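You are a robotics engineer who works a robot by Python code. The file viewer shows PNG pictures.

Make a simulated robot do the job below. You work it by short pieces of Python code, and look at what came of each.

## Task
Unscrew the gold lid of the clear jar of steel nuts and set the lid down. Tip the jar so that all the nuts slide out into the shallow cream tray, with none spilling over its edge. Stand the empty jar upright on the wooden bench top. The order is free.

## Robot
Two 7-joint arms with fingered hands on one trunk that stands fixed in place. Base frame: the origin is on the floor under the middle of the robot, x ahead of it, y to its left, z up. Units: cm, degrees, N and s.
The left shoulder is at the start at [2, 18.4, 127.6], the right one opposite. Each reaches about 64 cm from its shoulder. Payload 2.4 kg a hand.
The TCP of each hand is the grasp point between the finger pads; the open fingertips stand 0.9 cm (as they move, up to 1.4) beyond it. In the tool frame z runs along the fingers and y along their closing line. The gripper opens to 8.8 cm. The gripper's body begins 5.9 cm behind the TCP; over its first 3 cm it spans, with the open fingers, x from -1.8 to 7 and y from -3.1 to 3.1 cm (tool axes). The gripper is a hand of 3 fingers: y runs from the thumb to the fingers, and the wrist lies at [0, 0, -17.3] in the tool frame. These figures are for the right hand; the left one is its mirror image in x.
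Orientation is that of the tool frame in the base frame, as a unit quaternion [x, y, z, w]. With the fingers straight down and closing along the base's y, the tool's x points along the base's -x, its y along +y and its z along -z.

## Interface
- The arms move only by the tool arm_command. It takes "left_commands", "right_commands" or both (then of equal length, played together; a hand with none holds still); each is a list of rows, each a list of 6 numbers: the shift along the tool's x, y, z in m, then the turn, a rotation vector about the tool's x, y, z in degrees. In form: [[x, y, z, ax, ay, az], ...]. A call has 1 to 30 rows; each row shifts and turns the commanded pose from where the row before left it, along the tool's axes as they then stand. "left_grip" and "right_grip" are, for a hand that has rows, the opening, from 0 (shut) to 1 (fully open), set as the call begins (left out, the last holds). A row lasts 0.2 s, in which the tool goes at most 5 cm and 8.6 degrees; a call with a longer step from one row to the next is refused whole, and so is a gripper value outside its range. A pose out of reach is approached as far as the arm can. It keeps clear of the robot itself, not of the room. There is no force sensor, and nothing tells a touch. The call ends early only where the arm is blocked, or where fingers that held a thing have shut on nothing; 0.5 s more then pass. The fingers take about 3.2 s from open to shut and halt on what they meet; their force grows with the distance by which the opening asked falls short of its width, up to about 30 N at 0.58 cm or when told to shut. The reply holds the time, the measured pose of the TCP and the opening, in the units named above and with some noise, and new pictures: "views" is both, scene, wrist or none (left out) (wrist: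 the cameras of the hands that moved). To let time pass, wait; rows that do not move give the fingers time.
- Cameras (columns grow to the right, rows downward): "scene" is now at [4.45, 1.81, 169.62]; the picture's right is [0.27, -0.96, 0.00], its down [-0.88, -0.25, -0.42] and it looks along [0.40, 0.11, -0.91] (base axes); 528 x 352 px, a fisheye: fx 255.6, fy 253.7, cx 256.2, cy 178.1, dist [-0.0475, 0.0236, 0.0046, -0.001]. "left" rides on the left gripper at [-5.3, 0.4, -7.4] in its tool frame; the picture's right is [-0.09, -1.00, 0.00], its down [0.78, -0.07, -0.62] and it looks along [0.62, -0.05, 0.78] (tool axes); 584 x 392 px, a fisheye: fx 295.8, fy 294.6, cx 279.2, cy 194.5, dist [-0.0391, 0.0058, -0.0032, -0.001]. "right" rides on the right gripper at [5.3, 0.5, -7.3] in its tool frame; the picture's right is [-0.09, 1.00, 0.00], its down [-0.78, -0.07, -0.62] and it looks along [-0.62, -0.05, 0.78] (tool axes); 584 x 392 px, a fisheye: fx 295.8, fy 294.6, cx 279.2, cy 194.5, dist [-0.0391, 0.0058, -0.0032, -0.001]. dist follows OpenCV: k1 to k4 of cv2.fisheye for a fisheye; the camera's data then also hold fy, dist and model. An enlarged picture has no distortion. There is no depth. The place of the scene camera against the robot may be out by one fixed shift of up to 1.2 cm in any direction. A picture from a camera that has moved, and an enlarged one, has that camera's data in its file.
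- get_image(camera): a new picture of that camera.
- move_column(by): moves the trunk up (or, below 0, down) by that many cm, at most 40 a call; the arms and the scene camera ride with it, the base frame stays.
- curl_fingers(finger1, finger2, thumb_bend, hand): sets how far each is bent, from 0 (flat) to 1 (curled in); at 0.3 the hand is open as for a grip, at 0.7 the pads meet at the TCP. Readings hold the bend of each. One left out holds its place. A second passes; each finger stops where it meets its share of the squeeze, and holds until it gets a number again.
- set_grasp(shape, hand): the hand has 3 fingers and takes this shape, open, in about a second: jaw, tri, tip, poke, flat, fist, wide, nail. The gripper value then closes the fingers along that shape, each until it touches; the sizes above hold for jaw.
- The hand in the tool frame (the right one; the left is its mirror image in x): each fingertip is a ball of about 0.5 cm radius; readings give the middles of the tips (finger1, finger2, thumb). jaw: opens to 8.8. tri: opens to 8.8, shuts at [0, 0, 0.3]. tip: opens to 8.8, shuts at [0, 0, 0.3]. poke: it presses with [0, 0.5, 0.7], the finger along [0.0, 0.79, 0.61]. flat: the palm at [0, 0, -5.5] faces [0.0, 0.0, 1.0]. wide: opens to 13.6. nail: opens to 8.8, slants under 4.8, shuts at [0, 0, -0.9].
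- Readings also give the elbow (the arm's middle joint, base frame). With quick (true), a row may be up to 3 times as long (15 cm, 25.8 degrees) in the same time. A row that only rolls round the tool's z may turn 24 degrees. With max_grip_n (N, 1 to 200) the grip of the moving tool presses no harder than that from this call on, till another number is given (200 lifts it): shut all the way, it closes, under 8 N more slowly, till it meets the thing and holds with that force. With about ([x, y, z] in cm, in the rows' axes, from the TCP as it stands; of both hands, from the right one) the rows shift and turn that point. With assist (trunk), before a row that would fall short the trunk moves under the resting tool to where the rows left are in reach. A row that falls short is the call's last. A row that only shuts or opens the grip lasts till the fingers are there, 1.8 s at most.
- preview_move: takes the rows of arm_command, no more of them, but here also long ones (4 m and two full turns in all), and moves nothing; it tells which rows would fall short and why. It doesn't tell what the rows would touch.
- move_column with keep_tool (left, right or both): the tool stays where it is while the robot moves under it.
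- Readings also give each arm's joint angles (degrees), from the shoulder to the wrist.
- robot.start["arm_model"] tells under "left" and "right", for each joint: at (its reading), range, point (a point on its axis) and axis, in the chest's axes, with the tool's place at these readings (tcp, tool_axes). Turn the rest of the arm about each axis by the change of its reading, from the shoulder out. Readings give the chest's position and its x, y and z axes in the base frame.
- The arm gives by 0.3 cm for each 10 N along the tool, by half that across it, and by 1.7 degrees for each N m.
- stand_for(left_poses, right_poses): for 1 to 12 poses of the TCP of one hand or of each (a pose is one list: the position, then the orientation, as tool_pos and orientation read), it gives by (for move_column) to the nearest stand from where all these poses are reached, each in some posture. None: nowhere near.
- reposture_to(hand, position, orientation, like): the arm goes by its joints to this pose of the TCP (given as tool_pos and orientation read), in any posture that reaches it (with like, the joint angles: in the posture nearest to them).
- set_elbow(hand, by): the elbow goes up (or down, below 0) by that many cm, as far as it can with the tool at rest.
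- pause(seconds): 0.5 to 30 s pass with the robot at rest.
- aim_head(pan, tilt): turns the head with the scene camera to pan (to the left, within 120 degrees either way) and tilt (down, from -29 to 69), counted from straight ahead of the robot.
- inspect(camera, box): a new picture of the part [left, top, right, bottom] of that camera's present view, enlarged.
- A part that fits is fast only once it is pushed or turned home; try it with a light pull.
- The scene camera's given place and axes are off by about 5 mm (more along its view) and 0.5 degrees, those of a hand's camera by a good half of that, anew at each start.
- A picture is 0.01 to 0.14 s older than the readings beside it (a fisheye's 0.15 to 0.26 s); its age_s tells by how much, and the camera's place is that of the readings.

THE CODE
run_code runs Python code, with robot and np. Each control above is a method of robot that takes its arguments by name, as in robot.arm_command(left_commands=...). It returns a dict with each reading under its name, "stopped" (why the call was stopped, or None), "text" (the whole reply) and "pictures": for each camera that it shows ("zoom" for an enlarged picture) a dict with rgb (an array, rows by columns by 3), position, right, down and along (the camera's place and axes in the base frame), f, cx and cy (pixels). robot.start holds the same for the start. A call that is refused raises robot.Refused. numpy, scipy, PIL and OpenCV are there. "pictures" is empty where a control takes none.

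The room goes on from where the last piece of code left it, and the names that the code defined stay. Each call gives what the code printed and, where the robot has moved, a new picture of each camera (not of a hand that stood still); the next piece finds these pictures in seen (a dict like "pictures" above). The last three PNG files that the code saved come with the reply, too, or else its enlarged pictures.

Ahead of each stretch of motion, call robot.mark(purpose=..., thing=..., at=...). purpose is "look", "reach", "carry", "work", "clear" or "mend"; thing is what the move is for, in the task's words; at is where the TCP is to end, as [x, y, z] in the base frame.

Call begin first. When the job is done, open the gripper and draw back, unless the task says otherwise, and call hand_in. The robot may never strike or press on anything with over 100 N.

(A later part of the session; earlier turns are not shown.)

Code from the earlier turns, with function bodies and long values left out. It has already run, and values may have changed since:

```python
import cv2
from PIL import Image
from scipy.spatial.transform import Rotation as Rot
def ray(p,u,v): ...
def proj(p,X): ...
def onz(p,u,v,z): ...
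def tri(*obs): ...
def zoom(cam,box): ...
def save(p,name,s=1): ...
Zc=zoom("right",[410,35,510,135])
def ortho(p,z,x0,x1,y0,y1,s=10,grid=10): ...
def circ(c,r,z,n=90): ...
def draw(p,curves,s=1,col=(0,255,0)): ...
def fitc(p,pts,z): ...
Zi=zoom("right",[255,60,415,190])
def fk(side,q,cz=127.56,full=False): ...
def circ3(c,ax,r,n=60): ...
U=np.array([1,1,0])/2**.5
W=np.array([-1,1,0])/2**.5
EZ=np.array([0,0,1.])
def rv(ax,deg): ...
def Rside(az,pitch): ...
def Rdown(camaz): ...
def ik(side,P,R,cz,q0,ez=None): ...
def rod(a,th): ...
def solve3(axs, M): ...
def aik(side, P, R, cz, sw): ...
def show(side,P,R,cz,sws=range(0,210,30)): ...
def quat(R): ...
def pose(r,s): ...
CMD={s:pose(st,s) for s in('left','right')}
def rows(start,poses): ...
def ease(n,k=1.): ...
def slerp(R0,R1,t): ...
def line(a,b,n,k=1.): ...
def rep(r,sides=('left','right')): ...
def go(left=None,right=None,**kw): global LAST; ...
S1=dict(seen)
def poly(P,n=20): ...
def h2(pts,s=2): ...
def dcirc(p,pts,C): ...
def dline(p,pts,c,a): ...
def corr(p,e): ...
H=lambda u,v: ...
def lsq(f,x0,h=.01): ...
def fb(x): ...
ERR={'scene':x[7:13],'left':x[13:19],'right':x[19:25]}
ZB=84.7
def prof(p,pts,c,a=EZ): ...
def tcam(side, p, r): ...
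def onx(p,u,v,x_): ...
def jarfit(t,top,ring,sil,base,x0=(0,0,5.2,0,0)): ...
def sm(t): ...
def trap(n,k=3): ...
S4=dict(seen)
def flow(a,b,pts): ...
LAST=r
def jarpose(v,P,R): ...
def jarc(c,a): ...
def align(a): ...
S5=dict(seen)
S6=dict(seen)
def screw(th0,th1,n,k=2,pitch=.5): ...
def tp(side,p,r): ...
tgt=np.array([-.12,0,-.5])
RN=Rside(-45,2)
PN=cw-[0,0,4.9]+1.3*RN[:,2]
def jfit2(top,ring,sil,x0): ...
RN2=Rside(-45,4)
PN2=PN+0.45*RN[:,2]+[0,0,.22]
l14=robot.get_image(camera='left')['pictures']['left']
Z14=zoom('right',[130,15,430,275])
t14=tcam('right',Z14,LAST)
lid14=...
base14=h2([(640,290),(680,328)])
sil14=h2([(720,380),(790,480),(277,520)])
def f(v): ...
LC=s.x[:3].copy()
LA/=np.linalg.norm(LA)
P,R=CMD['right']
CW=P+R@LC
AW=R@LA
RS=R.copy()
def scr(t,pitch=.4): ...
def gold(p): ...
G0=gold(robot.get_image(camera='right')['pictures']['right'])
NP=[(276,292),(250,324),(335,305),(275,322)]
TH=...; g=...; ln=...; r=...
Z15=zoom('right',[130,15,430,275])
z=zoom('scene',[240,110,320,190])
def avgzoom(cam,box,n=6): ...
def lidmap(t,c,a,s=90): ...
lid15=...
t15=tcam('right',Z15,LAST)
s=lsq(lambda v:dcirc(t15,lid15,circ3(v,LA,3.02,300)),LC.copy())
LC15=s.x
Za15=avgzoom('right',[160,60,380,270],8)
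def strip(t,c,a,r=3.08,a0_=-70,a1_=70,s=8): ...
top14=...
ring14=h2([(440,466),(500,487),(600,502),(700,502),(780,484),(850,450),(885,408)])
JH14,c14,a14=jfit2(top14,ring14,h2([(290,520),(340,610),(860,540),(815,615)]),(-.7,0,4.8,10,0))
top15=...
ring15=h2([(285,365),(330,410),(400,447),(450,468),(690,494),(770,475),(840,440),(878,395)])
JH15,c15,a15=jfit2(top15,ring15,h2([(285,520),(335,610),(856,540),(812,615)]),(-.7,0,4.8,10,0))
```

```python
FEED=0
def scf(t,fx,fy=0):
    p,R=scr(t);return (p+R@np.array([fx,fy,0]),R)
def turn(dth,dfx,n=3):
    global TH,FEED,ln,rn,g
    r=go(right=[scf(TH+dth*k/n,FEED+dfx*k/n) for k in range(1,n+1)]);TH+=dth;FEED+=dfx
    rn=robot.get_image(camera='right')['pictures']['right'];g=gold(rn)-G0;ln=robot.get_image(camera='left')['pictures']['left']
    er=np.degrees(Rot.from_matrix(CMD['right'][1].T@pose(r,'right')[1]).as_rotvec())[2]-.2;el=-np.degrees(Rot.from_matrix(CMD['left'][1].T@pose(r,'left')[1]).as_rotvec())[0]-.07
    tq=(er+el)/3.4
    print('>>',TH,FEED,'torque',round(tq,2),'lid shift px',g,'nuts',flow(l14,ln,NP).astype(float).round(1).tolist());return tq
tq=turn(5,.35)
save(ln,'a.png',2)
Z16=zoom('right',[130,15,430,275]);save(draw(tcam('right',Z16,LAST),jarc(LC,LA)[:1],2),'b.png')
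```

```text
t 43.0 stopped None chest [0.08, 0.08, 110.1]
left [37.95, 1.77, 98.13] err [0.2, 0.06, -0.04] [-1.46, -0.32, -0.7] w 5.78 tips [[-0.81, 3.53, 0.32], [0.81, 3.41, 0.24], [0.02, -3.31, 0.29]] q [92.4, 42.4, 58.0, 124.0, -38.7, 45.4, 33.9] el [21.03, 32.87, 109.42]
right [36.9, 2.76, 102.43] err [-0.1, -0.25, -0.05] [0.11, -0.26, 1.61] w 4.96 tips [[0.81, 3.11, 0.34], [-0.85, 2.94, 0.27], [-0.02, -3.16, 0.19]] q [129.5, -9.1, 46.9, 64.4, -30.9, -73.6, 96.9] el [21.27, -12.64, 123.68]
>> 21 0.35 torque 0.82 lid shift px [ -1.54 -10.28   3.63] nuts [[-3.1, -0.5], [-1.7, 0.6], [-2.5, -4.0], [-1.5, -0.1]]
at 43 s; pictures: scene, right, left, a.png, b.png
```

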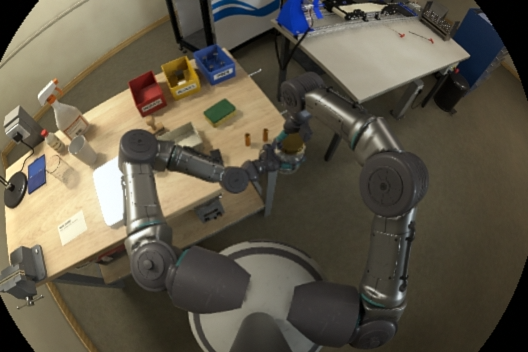

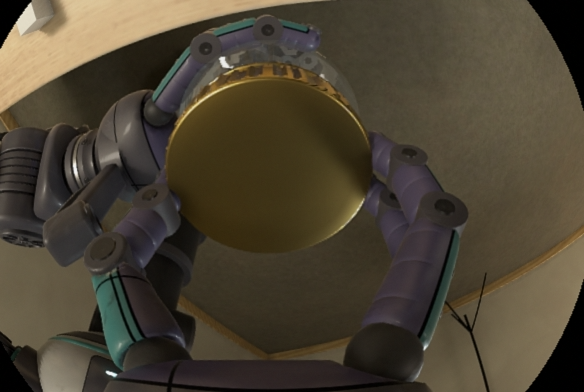

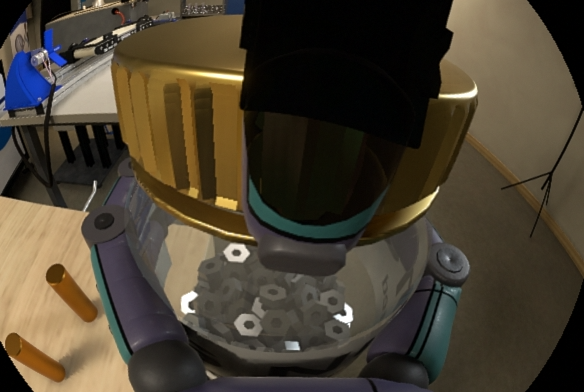

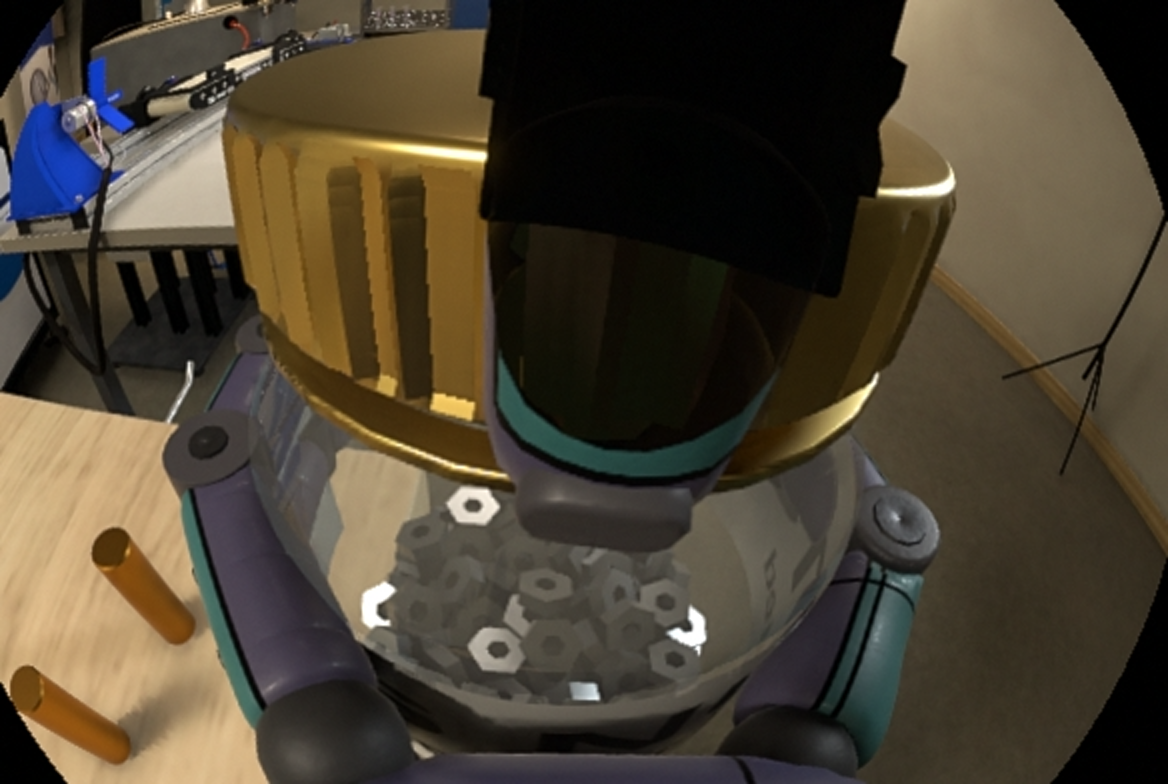

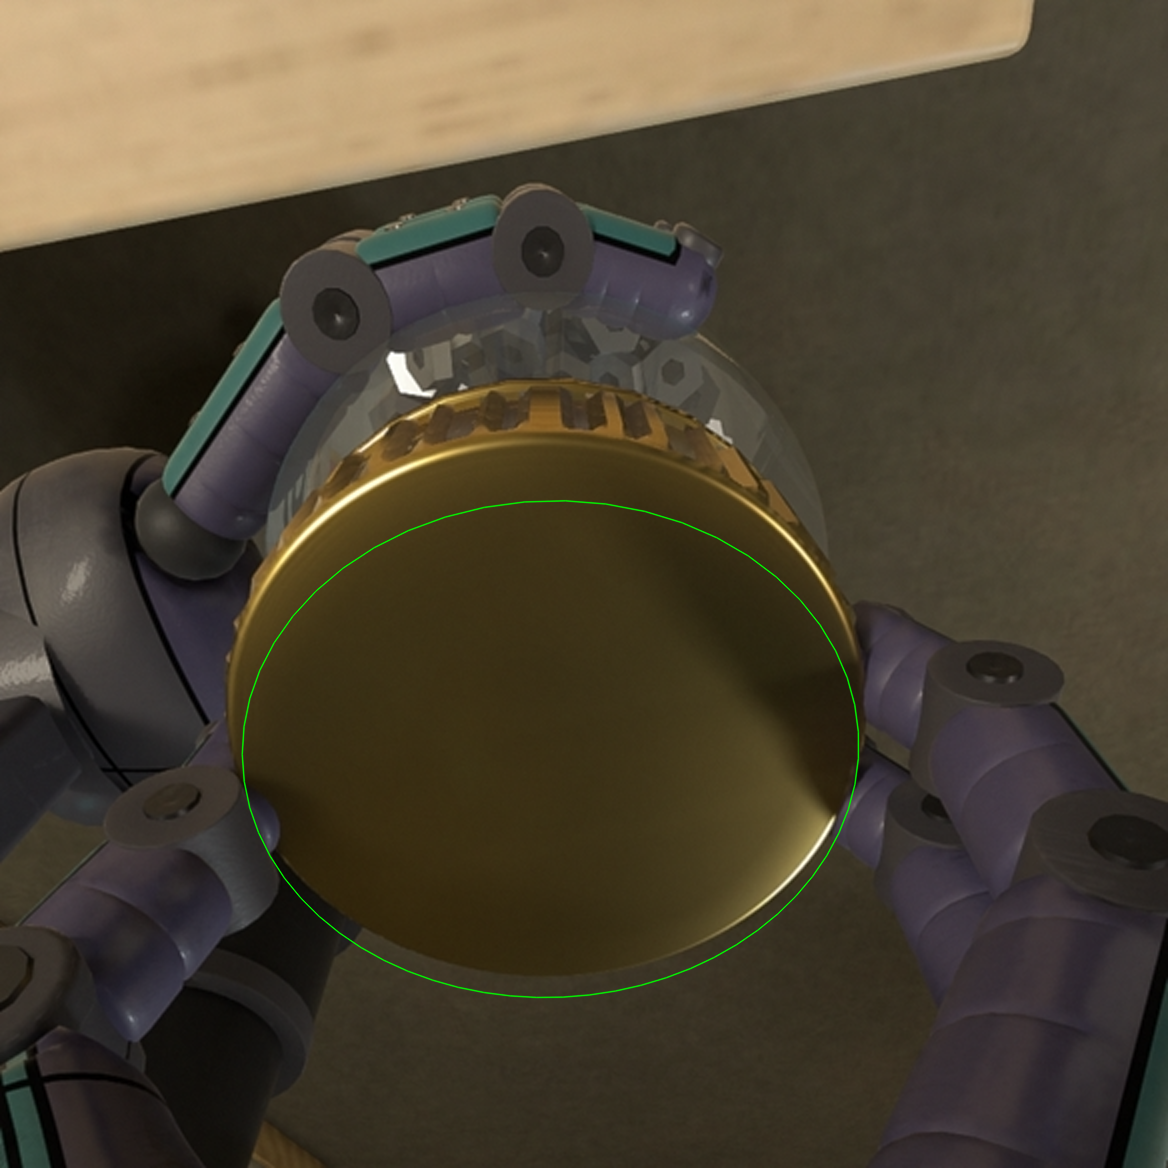

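```python
tq=turn(12,0,5)
save(ln,'a.png',2)
Z17=zoom('right',[130,15,430,275]);save(draw(tcam('right',Z17,LAST),jarc(LC,LA)[:1],2),'b.png')
```

```text
t 44.4 stopped None chest [0.08, 0.08, 110.1]
left [37.91, 1.9, 98.1] err [0.16, 0.19, -0.07] [-0.59, -0.38, -0.82] w 5.75 tips [[-0.75, 3.4, 0.26], [0.81, 3.41, 0.24], [0.02, -3.31, 0.29]] q [92.2, 43.0, 58.1, 123.8, -40.0, 44.1, 34.9] el [20.87, 33.13, 109.51]
right [36.82, 3.05, 102.39] err [-0.11, -0.03, -0.11] [0.01, -0.15, 0.55] w 4.98 tips [[0.81, 3.11, 0.34], [-0.85, 2.94, 0.27], [-0.02, -3.16, 0.19]] q [129.0, -7.9, 48.9, 65.5, -33.3, -73.1, 85.3] el [21.21, -13.2, 123.54]
>> 33 0.35 torque 0.25 lid shift px [ -2.7  -10.9    0.44] nuts [[-3.3, -0.4], [-2.4, 0.5], [-2.4, -2.8], [-2.1, 0.0]]
at 44 s; pictures: scene, right, left, a.png, b.png
```

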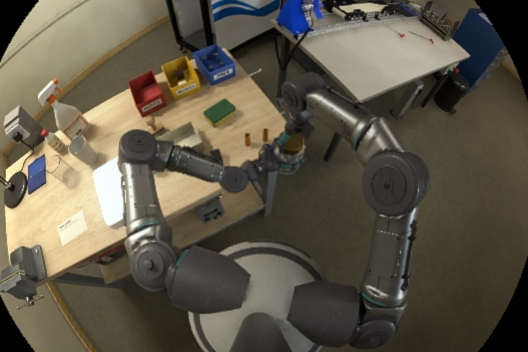

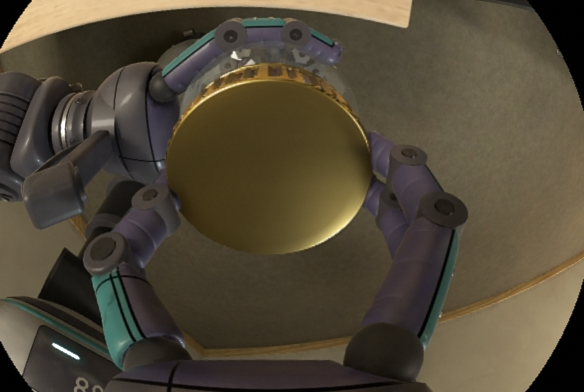

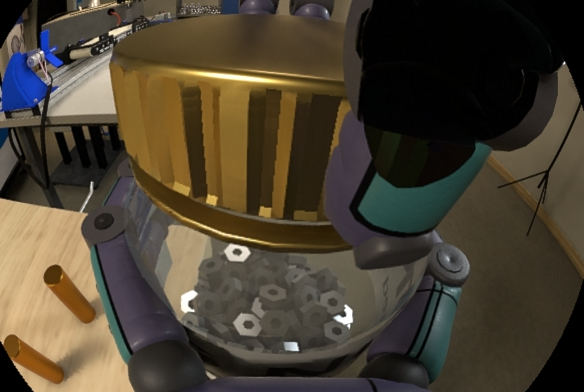

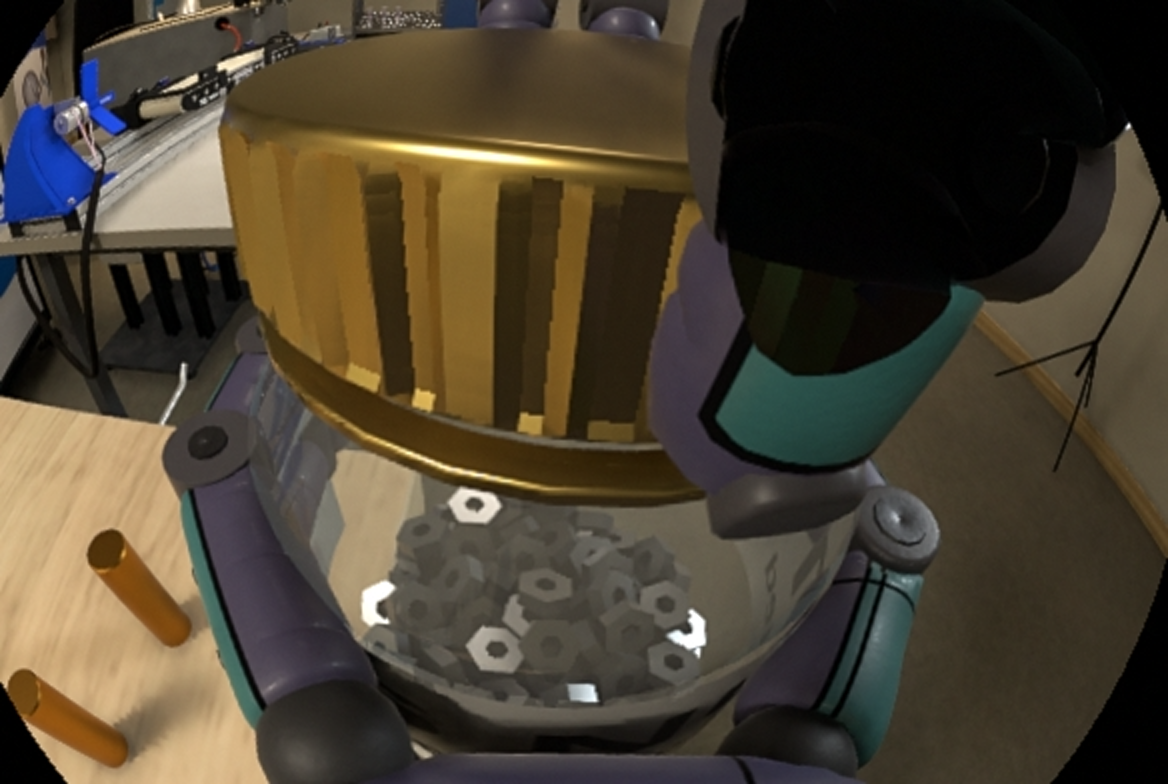

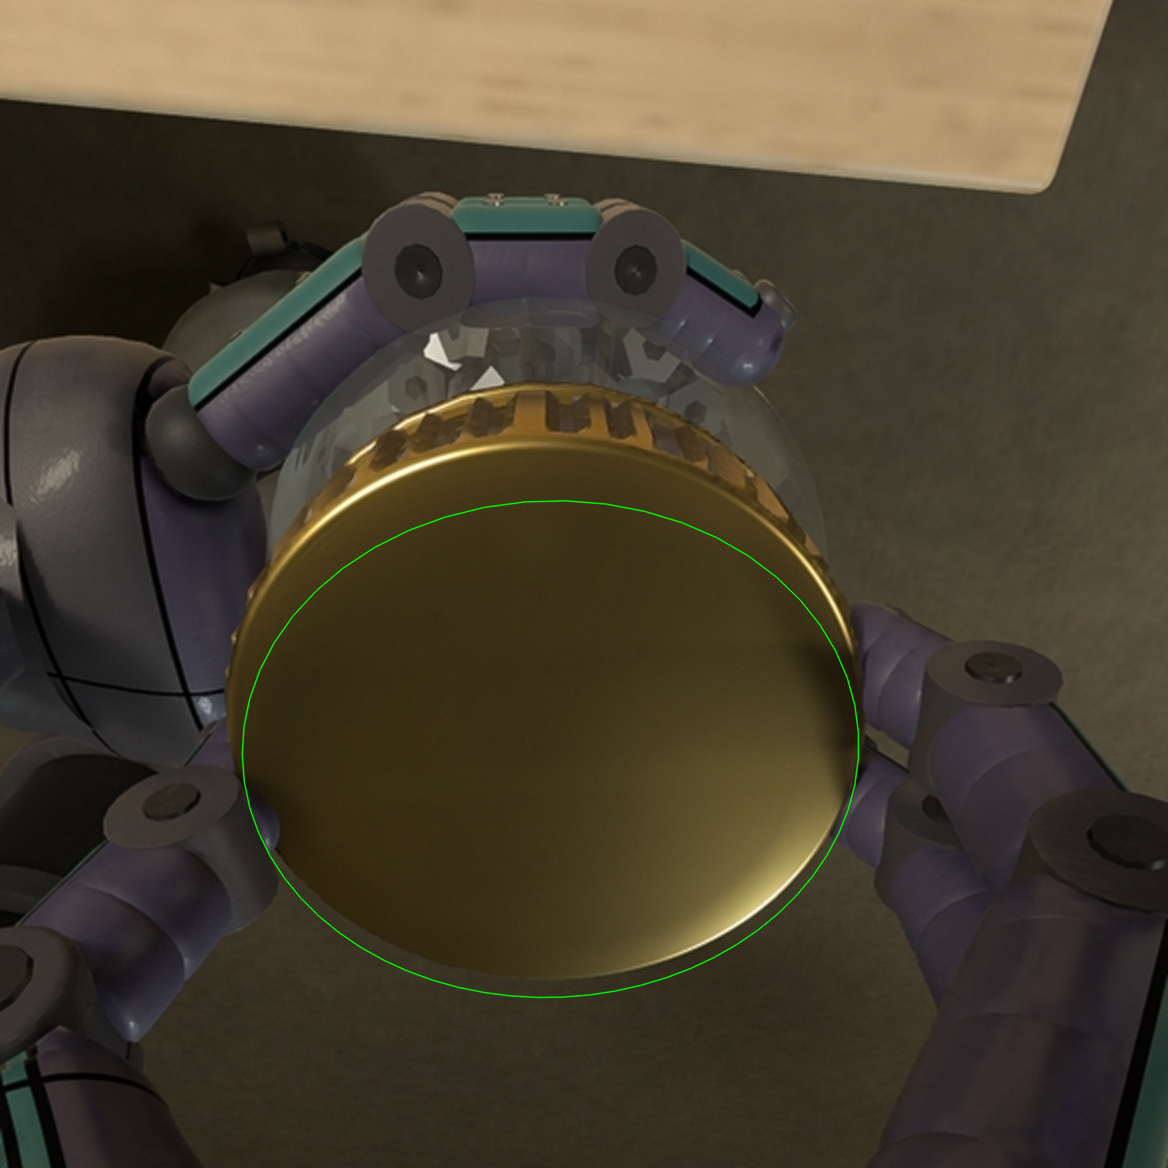

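```python
CW=CW+0.06*U
def spin(dth,n,fx=None):
    global TH,FEED,ln,rn,g
    fx=FEED if fx is None else fx
    r=go(right=[scf(TH+dth*t,FEED+(fx-FEED)*sm((i+1)/4)) for i,t in enumerate(trap(n,2))]);TH+=dth;FEED=fx
    rn=robot.get_image(camera='right')['pictures']['right'];g=gold(rn)-G0;ln=robot.get_image(camera='left')['pictures']['left']
    print('>>',TH,FEED,'lid shift px',g,'nuts',flow(l14,ln,NP).astype(float).round(1).tolist(),r.get("right joints allow a turn about the tool's z of"))
spin(87,13,-.37)
save(draw(tcam('left',ln,LAST),jarc(c14,a14)[:2],2),'a.png')
Z18=zoom('right',[130,15,430,275]);save(draw(tcam('right',Z18,LAST),jarc(LC15,LA)[:1],2),'b.png')
```

```text
t 47.2 stopped None chest [0.08, 0.07, 110.07]
left [37.74, 1.69, 98.07] err [-0.01, -0.02, -0.1] [-0.34, -0.28, 0.29] w 5.67 tips [[-0.81, 3.3, 0.28], [0.84, 3.32, 0.28], [-0.06, -3.56, 0.27]] q [92.4, 42.7, 57.9, 124.1, -40.3, 44.1, 34.0] el [21.03, 33.04, 109.42]
right [36.69, 2.61, 102.67] err [-0.19, -0.02, 0.1] [0.09, 0.13, 0.27] w 4.94 tips [[0.81, 3.11, 0.34], [-0.85, 2.94, 0.27], [-0.02, -3.16, 0.19]] q [121.1, 0.6, 64.2, 68.0, -48.6, -77.4, 4.9] el [23.33, -16.46, 121.52]
>> 120 -0.37 lid shift px [ -1.17 -12.04   1.06] nuts [[-1.3, 0.0], [-1.0, 0.4], [-1.4, -0.9], [-0.7, 0.3]] [200.0, -180.0]
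at 47 s; pictures: scene, right, left, a.png, b.png
```

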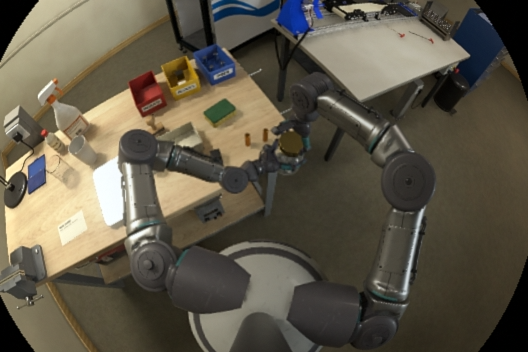

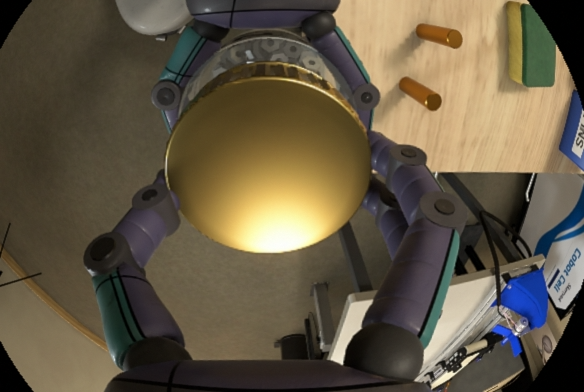

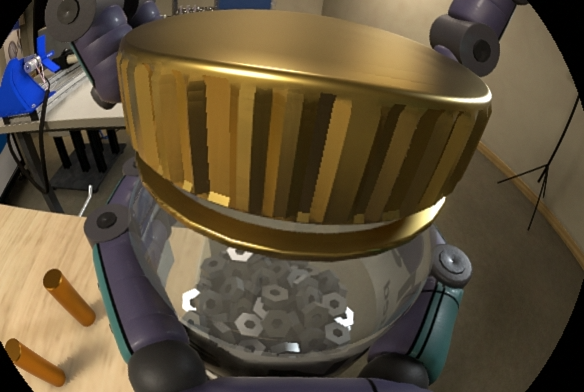

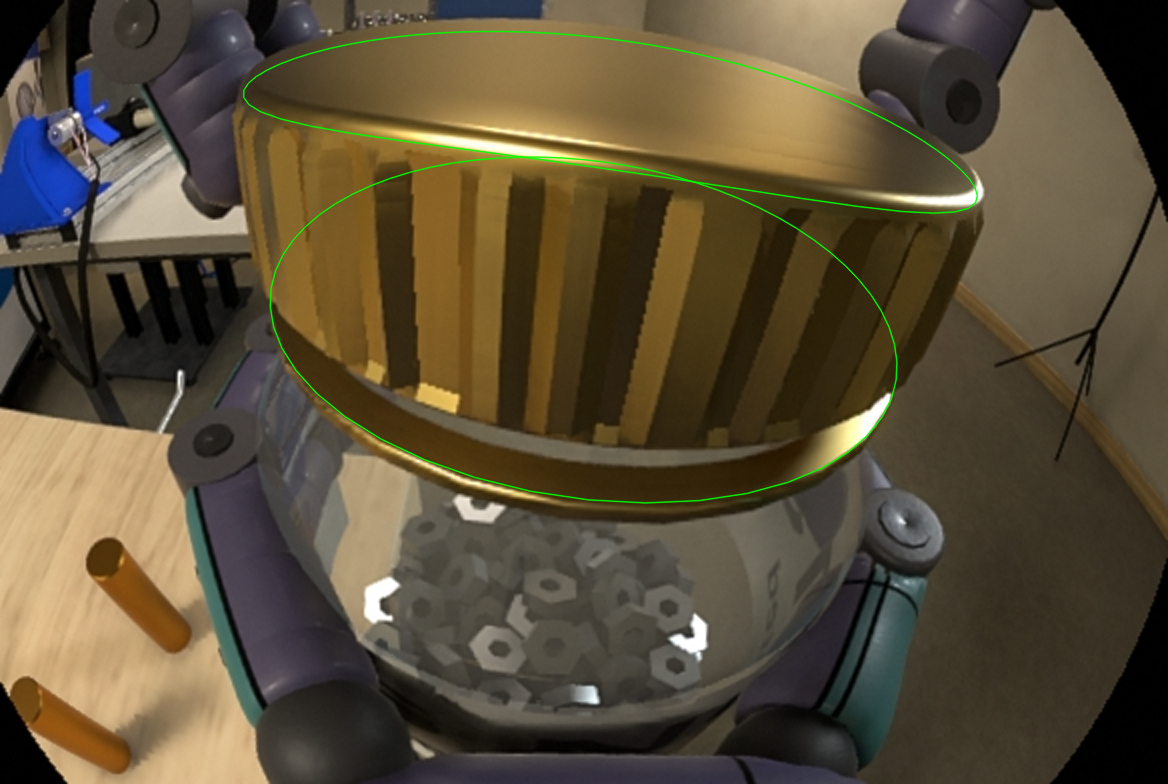

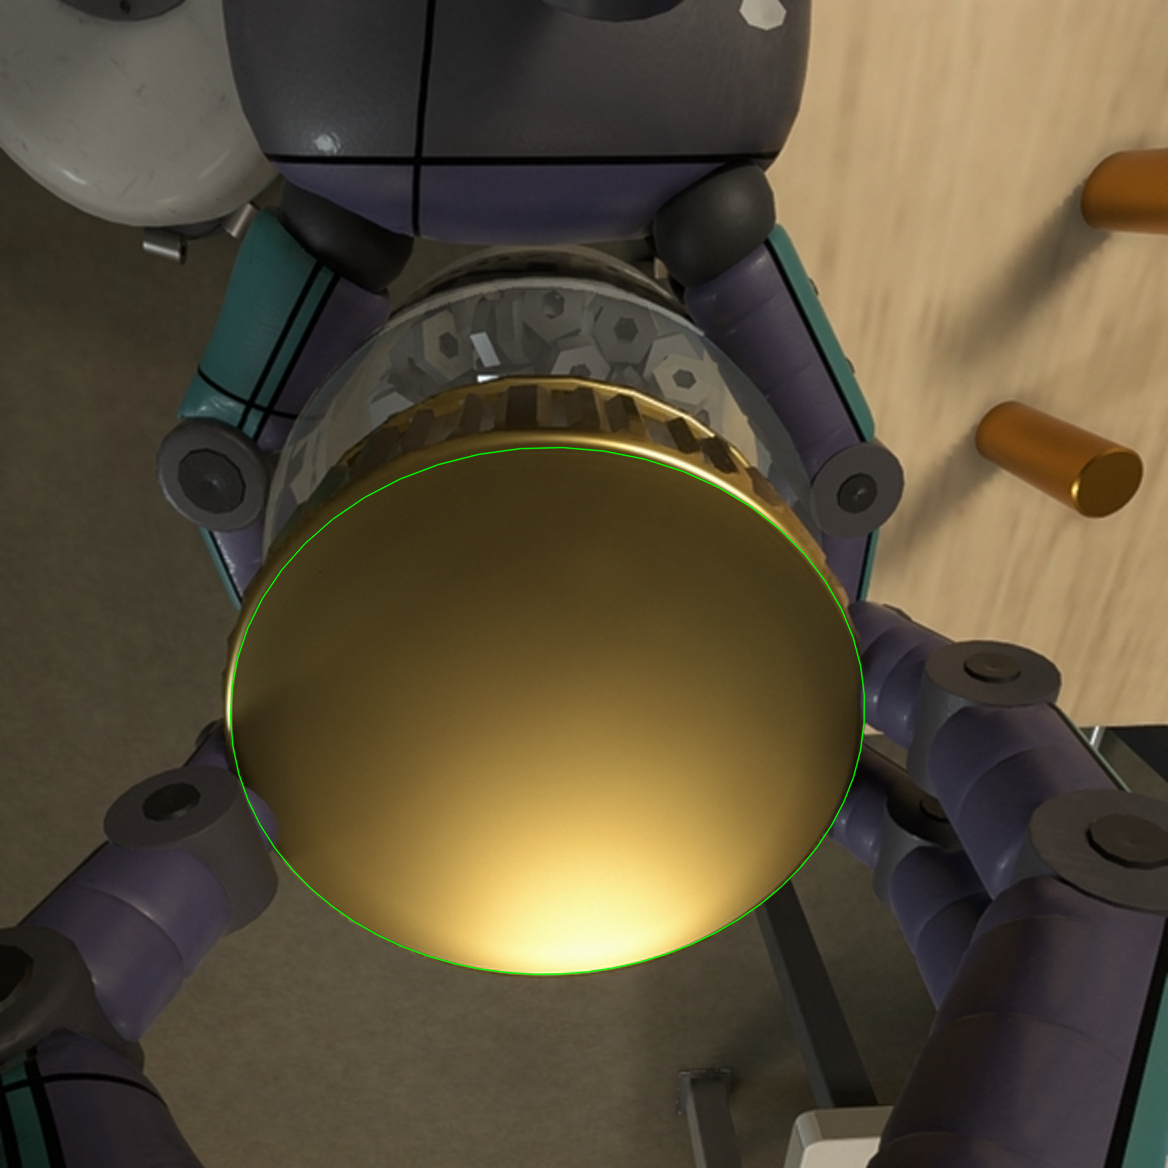

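```python
CW=CW-0.05*W
spin(176,20,-.41)
save(draw(tcam('left',ln,LAST),jarc(c14,a14)[:2],2),'a.png')
Z19=zoom('right',[130,15,430,275]);save(draw(tcam('right',Z19,LAST),jarc(LC15,LA)[:1],2),'b.png')
```

```text
t 51.7 stopped None chest [0.16, -0.07, 110.04]
left [37.76, 1.63, 98.09] err [0.01, -0.08, -0.08] [0.04, -0.25, -0.06] w 5.68 tips [[-0.84, 3.19, 0.47], [0.89, 3.19, 0.36], [-0.06, -3.56, 0.27]] q [92.5, 42.6, 58.0, 123.9, -40.1, 43.9, 34.3] el [21.03, 33.04, 109.42]
right [36.33, 2.86, 102.91] err [-0.15, -0.0, 0.12] [0.09, -0.19, -0.11] w 4.95 tips [[0.82, 3.1, 0.34], [-0.84, 3.0, 0.47], [-0.02, -3.16, 0.19]] q [109.6, -1.2, 83.6, 60.7, -66.8, -95.0, -166.5] el [24.7, -15.19, 117.9]
>> 296 -0.41 lid shift px [ -1.63 -13.85   4.61] nuts [[0.5, 0.6], [0.8, 0.8], [0.4, -0.2], [0.9, 0.8]] [360.0, 0.0]
at 52 s; pictures: scene, right, left, a.png, b.png
```

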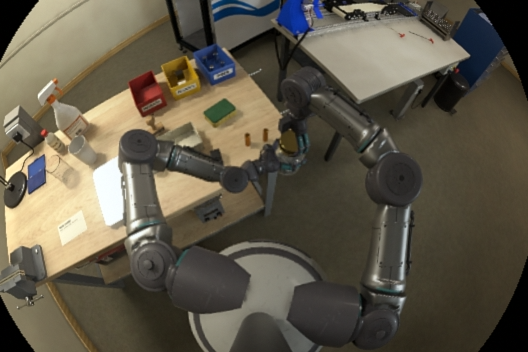

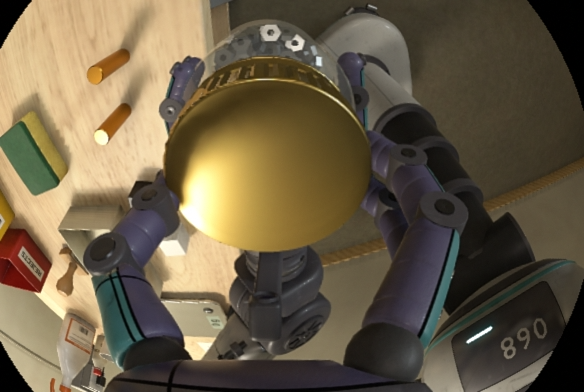

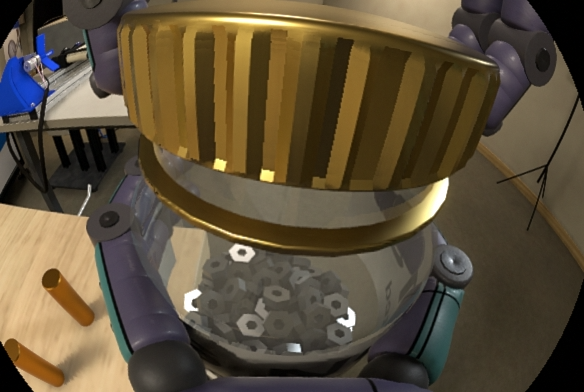

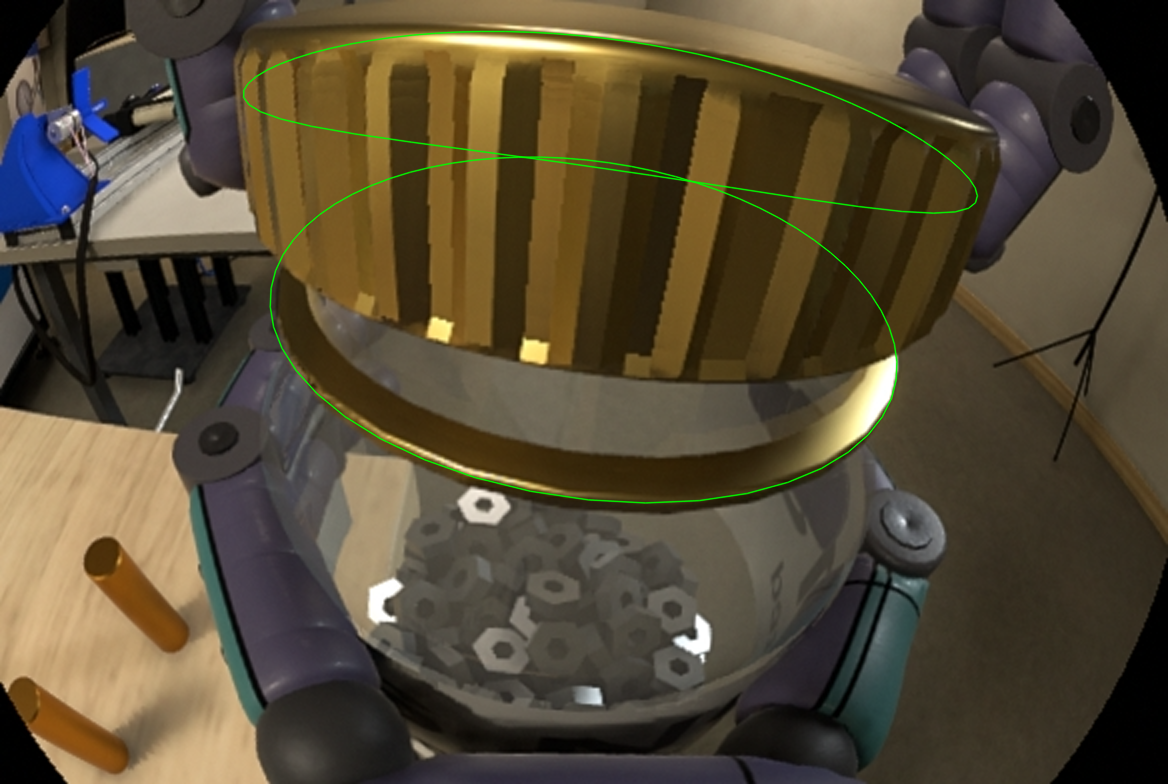

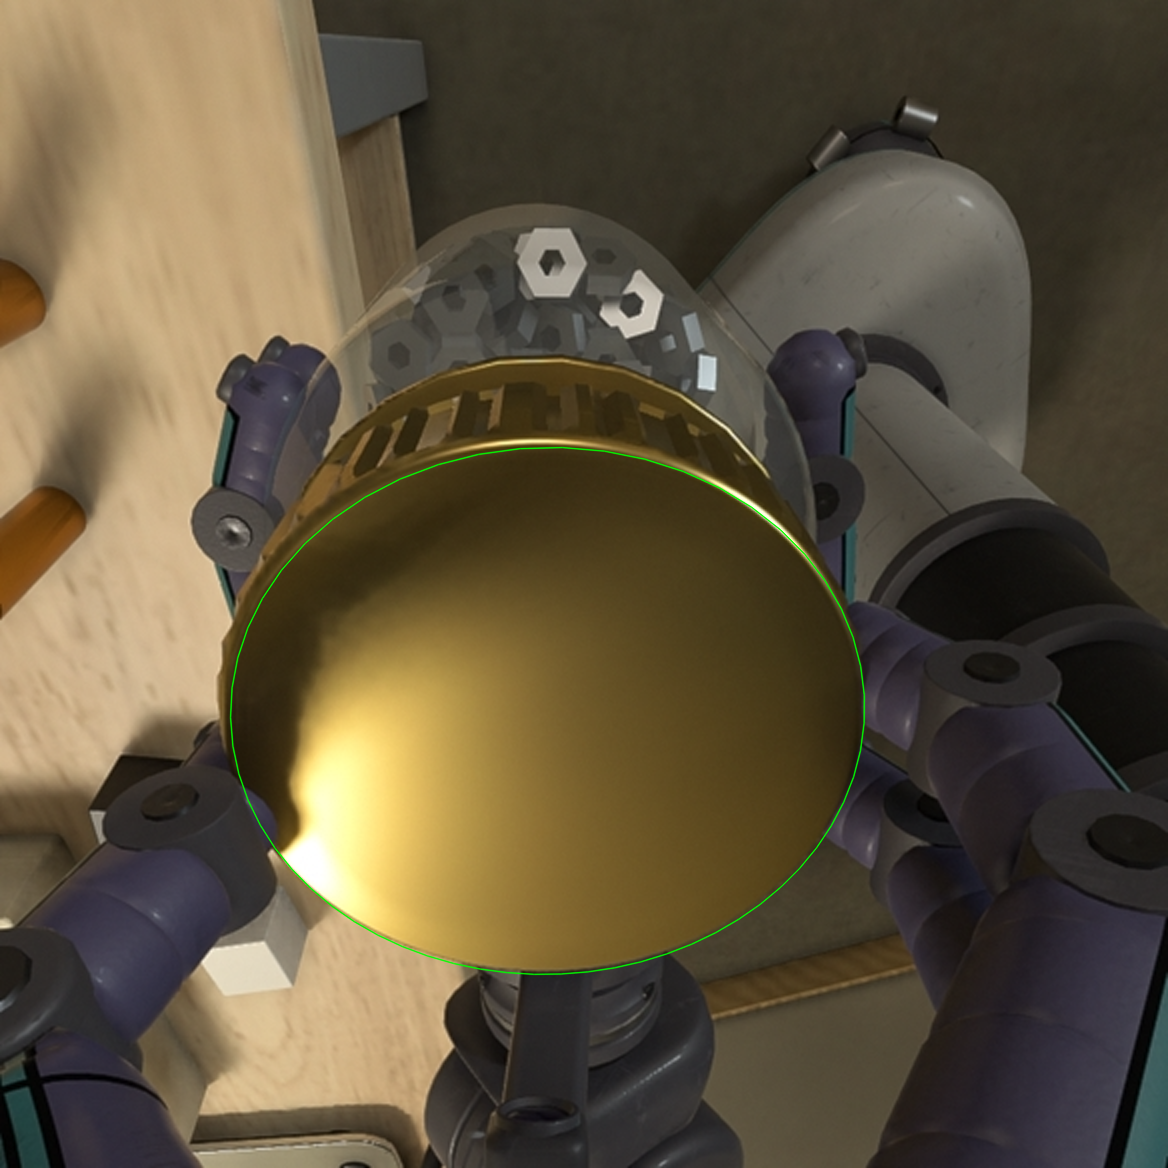

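```python
P,R=CMD['right'];T=P+AW*.5;l19=ln
robot.mark(purpose="work",thing="gold lid",at=T.tolist())
r=go(right=line((P,R),(T,R),3))
ln=robot.get_image(camera='left')['pictures']['left'];print(flow(l19,ln,[(268,175),(220,165)]+NP).round(1))
save(draw(tcam('left',ln,LAST),jarc(c14,a14)[:2],2),'a.png')
```

```text
t 52.4 stopped None chest [0.16, -0.07, 110.04]
left [37.78, 1.63, 98.09] err [0.03, -0.08, -0.08] [0.0, -0.12, 0.06] w 5.68 tips [[-0.84, 3.19, 0.47], [0.89, 3.19, 0.36], [-0.06, -3.56, 0.27]] q [92.5, 42.6, 58.0, 123.9, -40.0, 43.9, 34.2] el [21.22, 32.86, 109.27]
right [36.35, 2.77, 103.2] err [-0.15, -0.07, -0.09] [0.09, -0.19, 0.04] w 4.95 tips [[0.82, 3.1, 0.34], [-0.78, 3.0, 0.27], [-0.02, -3.16, 0.19]] q [110.2, -1.4, 83.8, 59.9, -66.4, -95.6, -166.7] el [24.22, -15.06, 117.89]
[[  7.4 -23.6]
 [  5.3  -2.5]
 [ -1.    0.3]
 [ -1.1   0.3]
 [ -1.    0.3]
 [ -1.1   0.2]]
at 52 s; pictures: scene, right, a.png
```

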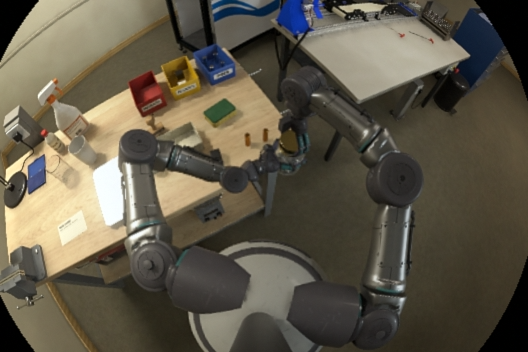

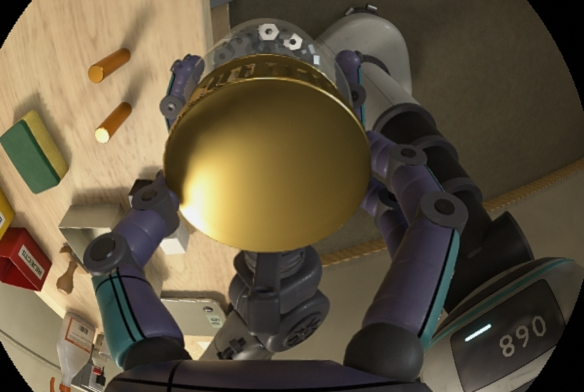

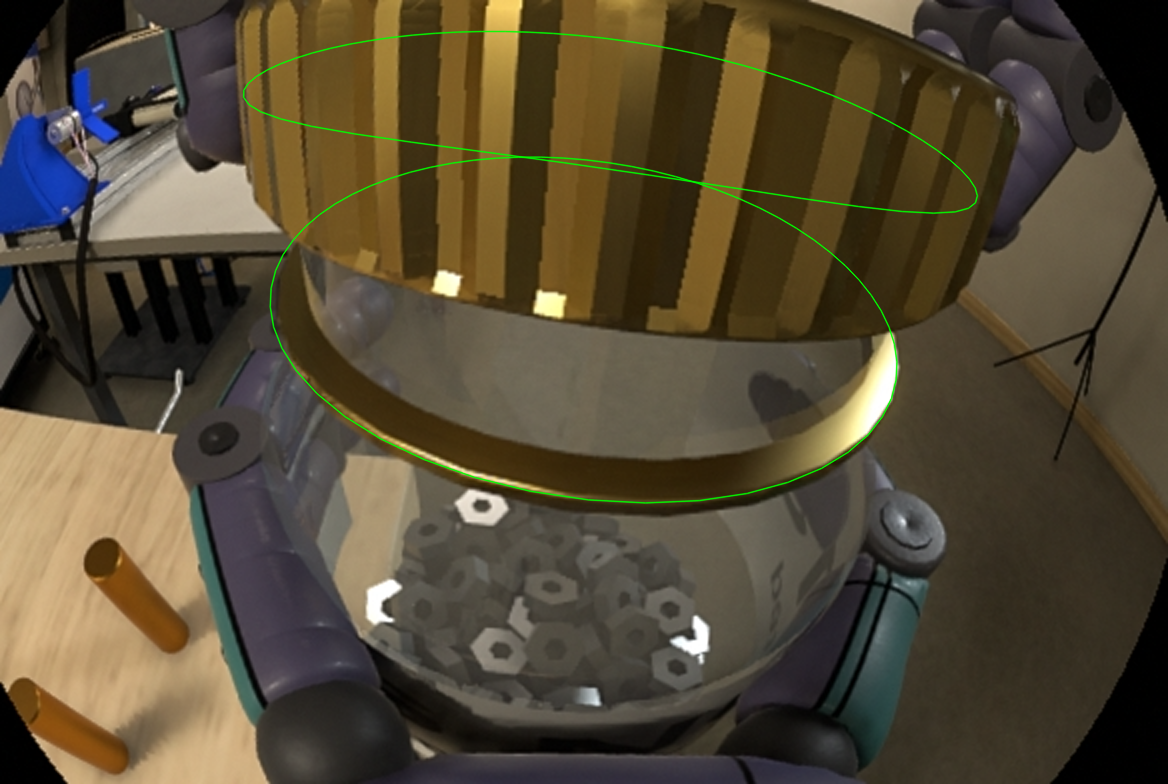

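```python
def B(u,w,z): return u*U+w*W+z*EZ
def uw(p): return np.array([p@U,p@W,p[2]])
JA=a14.copy();JM=c14-0.15*JA            # jar axis and mouth centre in the left tool
JC=c14-4.78*JA
def Rup(az):
    R=Rside(az,0);return align(R@JA).T@R
AZ=42
PS_R=Rup(AZ);PS_P=B(52.3,8.5,97.8)-PS_R@JC
LID=np.array([.33,0,.78])                # lid's bottom centre in the right tool
RLID=rv(W,-15)@Rdown(225);print(RLID[:,2])
PH=B(37.2,-14.2,ZB+4.5)-RLID@LID
n=30;PL0,RL0=CMD['left'];PR0,RR0=CMD['right'];k=np.array([0,0,-7.5]);L=[];Rr=[]
for i in range(1,n+1):
    t=sm((i-4)/21);R=slerp(RL0,PS_R,t);L.append(((PL0+RL0@k)*(1-t)+(PS_P+PS_R@k)*t-R@k,R))
    t=sm((i-10)/20);tz=sm((i-13)/17);up=PR0+AW*2.2*sm(i/5)
    Rr.append((up+(PH-PR0-AW*2.2)*[t,t,tz],slerp(RR0,RLID,t)))
print([round(float(np.linalg.norm((a[0]+a[1]@JC-b[0])[:2])),1) for a,b in zip(L,Rr)])
pv=robot.preview_move(left_commands=rows(CMD['left'],L),right_commands=rows(CMD['right'],Rr));print(pv['text'])
pv2=robot.preview_move(left_commands=rows(CMD['left'],L[1::2]+[L[-1]]),right_commands=rows(CMD['right'],Rr[1::2]+[(PH+B(.3,0,-4.1),RLID)]));print(pv2['text'])
if 'every row is in reach' in pv and 'every row is in reach' in pv2:
    robot.mark(purpose="carry",thing="gold lid",at=PH.tolist())
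    r=go(left=L,right=Rr)
```

```text
[ 0.18  0.18 -0.97]
[0.2, 0.3, 0.3, 0.3, 0.5, 1.2, 2.2, 3.7, 5.5, 7.7, 10.0, 12.5, 15.0, 17.5, 19.8, 22.1, 24.1, 25.9, 27.4, 28.5, 29.4, 29.8, 30.0, 29.7, 29.2, 28.5, 27.9, 27.5, 27.3, 27.2]
every row is in reach
left fingertips at the last pose, as now bent (base frame): [[30.5, 46.7, 98.4], [30.4, 46.6, 96.8], [34.9, 41.7, 97.7]]
right fingertips at the last pose, as now bent (base frame): [[33.5, 18.1, 89.7], [34.7, 19.1, 90.0], [38.5, 14.2, 90.0]]
right hand would fall short: row 16 (row 16: joint 2 at its end (1 is at the shoulder); short by 3.0 cm and 0.0 degrees; no clear posture reaches the last pose from here; with assist the robot looks for a place from which the rows are in reach)
left fingertips at the last pose, as now bent (base frame): [[30.5, 46.7, 98.4], [30.4, 46.6, 96.8], [34.9, 41.7, 97.7]]
right fingertips at the last pose, as now bent (base frame): [[33.7, 18.4, 85.6], [34.9, 19.4, 85.9], [38.7, 14.4, 85.9]]
at 52 s; pictures: scene
```

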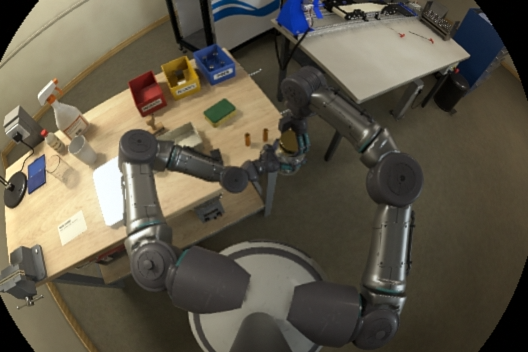

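```python
z18=corr(Z18,ERR['right']);z17=corr(Z17,ERR['right']);r5=corr(S5['right'],ERR['right']);r6=corr(S6['right'],ERR['right']);zi=corr(Zi,ERR['right']);r1=corr(S1['right'],ERR['right']);z16=corr(Z16,ERR['right'])
for nm,o in(('pin2 top',[(z18,*H(1106,481)),(r6,*H(184,139)),(zi,242,396)]),('pin1 top',[(r6,*H(181,275)),(zi,338,336),(corr(S4['right'],ERR['right']),117,63)]),('corner',[(z17,*H(1052,197)),(z16,*H(1025,53)),(zi,15,388)])):
    X,e=tri(*o);print(nm,uw(X),e)
for zz in(84.7,85.2):
    print('edge',[uw(onz(z17,*H(*p),zz)) for p in[(0,100),(500,147),(1000,190)]],uw(onz(zi,365,0,zz)))
print('black',[uw(onz(zi,*p,87.6)) for p in [(464,160),(522,115),(547,164),(490,204)]])
print('white',[uw(onz(corr(Zc,ERR['right']),*p,87.6)) for p in [(38,265),(93,207),(127,243),(78,297)]])
for cz in(110,106):
  for w_ in(-14,-15,-16,-17):
    for tl in range(14,30):
        R=rv(W,-tl)@Rdown(225);P=B(37.6,w_,ZB+.4)-R@LID
        so=[q for sw in range(30,150,10) for q,el in aik('right',P,R,cz,sw) if q[1]>-21.5 and q[5]<0]
        if so: print(cz,w_,tl,len(so),so[len(so)//2]);break
```

```text
pin2 top [ 41.22 -24.82  90.02] [0.28, 0.2, 0.24]
pin1 top [ 42.39 -19.49  90.21] [0.2, 0.23, 0.17]
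corner [ 32.98 -34.68  85.27] [0.18, 0.18, 0.04]
edge [array([ 32.85, -10.45,  84.7 ]), array([ 32.92, -21.85,  84.7 ]), array([ 33.07, -33.82,  84.7 ])] [33.08 -8.77 84.7 ]
edge [array([ 32.85, -10.72,  85.2 ]), array([ 32.92, -21.89,  85.2 ]), array([ 33.07, -33.62,  85.2 ])] [32.93 -8.8  85.2 ]
black [array([ 41.05, -10.11,  87.6 ]), array([41.41, -7.2 , 87.6 ]), array([44.22, -7.66, 87.6 ]), array([ 43.76, -10.51,  87.6 ])]
white [array([39.72, -3.62, 87.6 ]), array([39.52, -0.49, 87.6 ]), array([42.28, -0.17, 87.6 ]), array([42.66, -3.07, 87.6 ])]
110 -14 20 3 [  75.66  -21.18   89.77   49.07 -112.7   -67.16  -61.86]
110 -15 19 3 [  75.97  -21.04   90.26   46.77 -111.23  -67.58  -64.69]
110 -16 18 3 [  76.3   -21.1    90.73   44.08 -109.76  -68.01  -67.69]
110 -17 17 1 [  76.63  -21.41   91.19   40.88 -108.28  -68.44  -70.92]
106 -14 19 2 [  85.25  -21.06   86.26   50.95 -101.37  -68.85  -60.7 ]
106 -15 18 4 [ 85.37 -20.86  86.46  48.65 -99.94 -69.46 -63.55]
106 -16 17 4 [ 85.48 -20.86  86.65  45.98 -98.54 -70.11 -66.56]
106 -17 16 2 [ 85.57 -21.09  86.83  42.85 -97.15 -70.81 -69.76]
at 52 s; pictures: none, as the robot has not moved
```

```python
RLID=rv(W,-20)@Rdown(225)
PH=B(37.4,-15.2,ZB+4.5)-RLID@LID
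Rr=[]
for i in range(1,n+1):
    t=sm((i-10)/20);tz=sm((i-13)/17);up=PR0+AW*2.2*sm(i/5)
    Rr.append((up+(PH-PR0-AW*2.2)*[t,t,tz],slerp(RR0,RLID,t)))
pv=robot.preview_move(left_commands=rows(CMD['left'],L),right_commands=rows(CMD['right'],Rr));print(pv['text'])
pv2=robot.preview_move(left_commands=rows(CMD['left'],L[1::2]+[L[-1]]),right_commands=rows(CMD['right'],Rr[1::2]+[(PH+B(.2,0,-4.1),RLID)]));print(pv2['text'])
if 'every row is in reach' in pv and 'every row is in reach' in pv2:
    robot.mark(purpose="carry",thing="gold lid",at=PH.tolist())
    r=go(left=L,right=Rr)
```

```text
every row is in reach
left fingertips at the last pose, as now bent (base frame): [[30.5, 46.7, 98.4], [30.4, 46.6, 96.8], [34.9, 41.7, 97.7]]
right fingertips at the last pose, as now bent (base frame): [[34.3, 17.5, 89.6], [35.5, 18.5, 90.1], [39.3, 13.6, 90.0]]
every row is in reach
left fingertips at the last pose, as now bent (base frame): [[30.5, 46.7, 98.4], [30.4, 46.6, 96.8], [34.9, 41.7, 97.7]]
right fingertips at the last pose, as now bent (base frame): [[34.5, 17.7, 85.5], [35.7, 18.7, 86.0], [39.5, 13.8, 85.9]]
t 58.9 stopped None chest [0.15, -0.04, 110.01]
left [32.31, 44.09, 97.62] err [-0.07, -0.07, -0.14] [-0.02, -0.07, 0.16] w 5.68 tips [[-0.84, 3.19, 0.47], [0.89, 3.19, 0.36], [-0.06, -3.56, 0.27]] q [98.8, 94.1, 48.3, 126.6, -25.0, 80.2, 26.1] el [2.44, 42.3, 108.46]
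right [37.04, 15.79, 90.16] err [-0.18, 0.06, 0.11] [-0.5, 0.0, -0.29] w 4.9 tips [[0.82, 3.1, 0.34], [-0.78, 3.0, 0.27], [-0.02, -3.16, 0.19]] q [97.0, -20.1, 67.4, 55.1, -79.5, -55.8, -60.1] el [23.36, -8.01, 111.5]
at 59 s; pictures: scene, right, left
```

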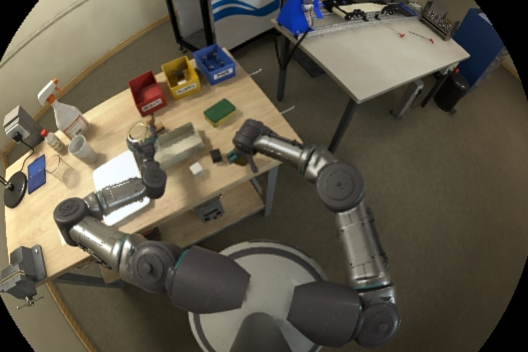

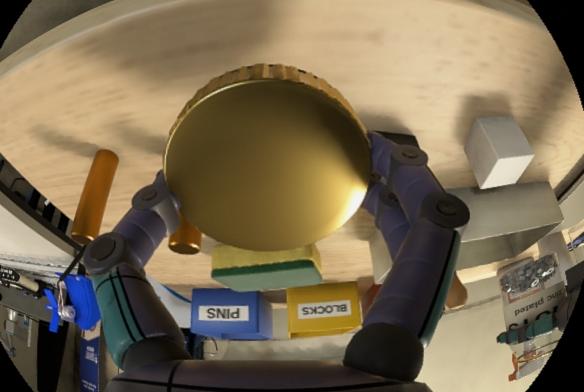

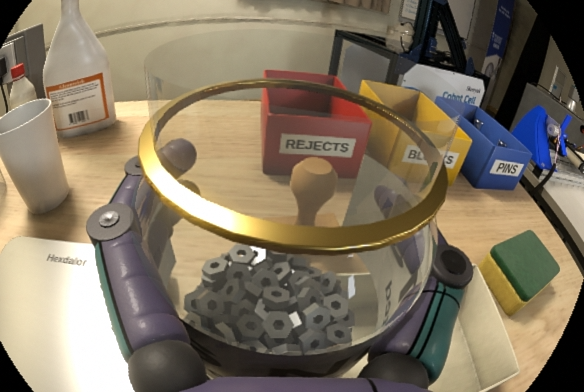

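```python
S9=dict(seen);r9=corr(S9['right'],ERR['right'])
print(uw(r9['position']))
for nm,o in(('pin2 top',[(z18,*H(1106,481)),(r6,*H(184,139)),(r9,84,238)]),('pin2 base',[(z18,*H(1009,434)),(r6,*H(244,118)),(r9,107,158)])):
    X,e=tri(*o);print(nm,uw(X),e)
for zz in(84.7,85.2): print([uw(onz(r9,*p,zz)) for p in[(20,62),(100,22),(150,4),(450,2),(500,20)]])
save(draw(r9,[np.array([B(32.9,w_,ZB) for w_ in np.linspace(-35,5,60)]),circ(B(37.6,-15.2,0),3.1,ZB)],2),'a.png')
z=zoom('scene',[195,115,285,195]);save(z,'b.png',2)
```

```text
[ 29.95 -14.27  95.24]
pin2 top [ 41.05 -24.77  90.33] [0.32, 0.23, 0.17]
pin2 base [ 41.04 -24.75  85.28] [0.25, 0.16, 0.22]
[array([ 33.03, -26.96,  84.7 ]), array([ 33.05, -21.33,  84.7 ]), array([ 33.02, -18.96,  84.7 ]), array([33.4, -7.4, 84.7]), array([33.63, -4.42, 84.7 ])]
[array([ 32.89, -26.36,  85.2 ]), array([ 32.9, -21. ,  85.2]), array([ 32.87, -18.73,  85.2 ]), array([33.24, -7.72, 85.2 ]), array([33.45, -4.89, 85.2 ])]
at 59 s; pictures: a.png, b.png
```

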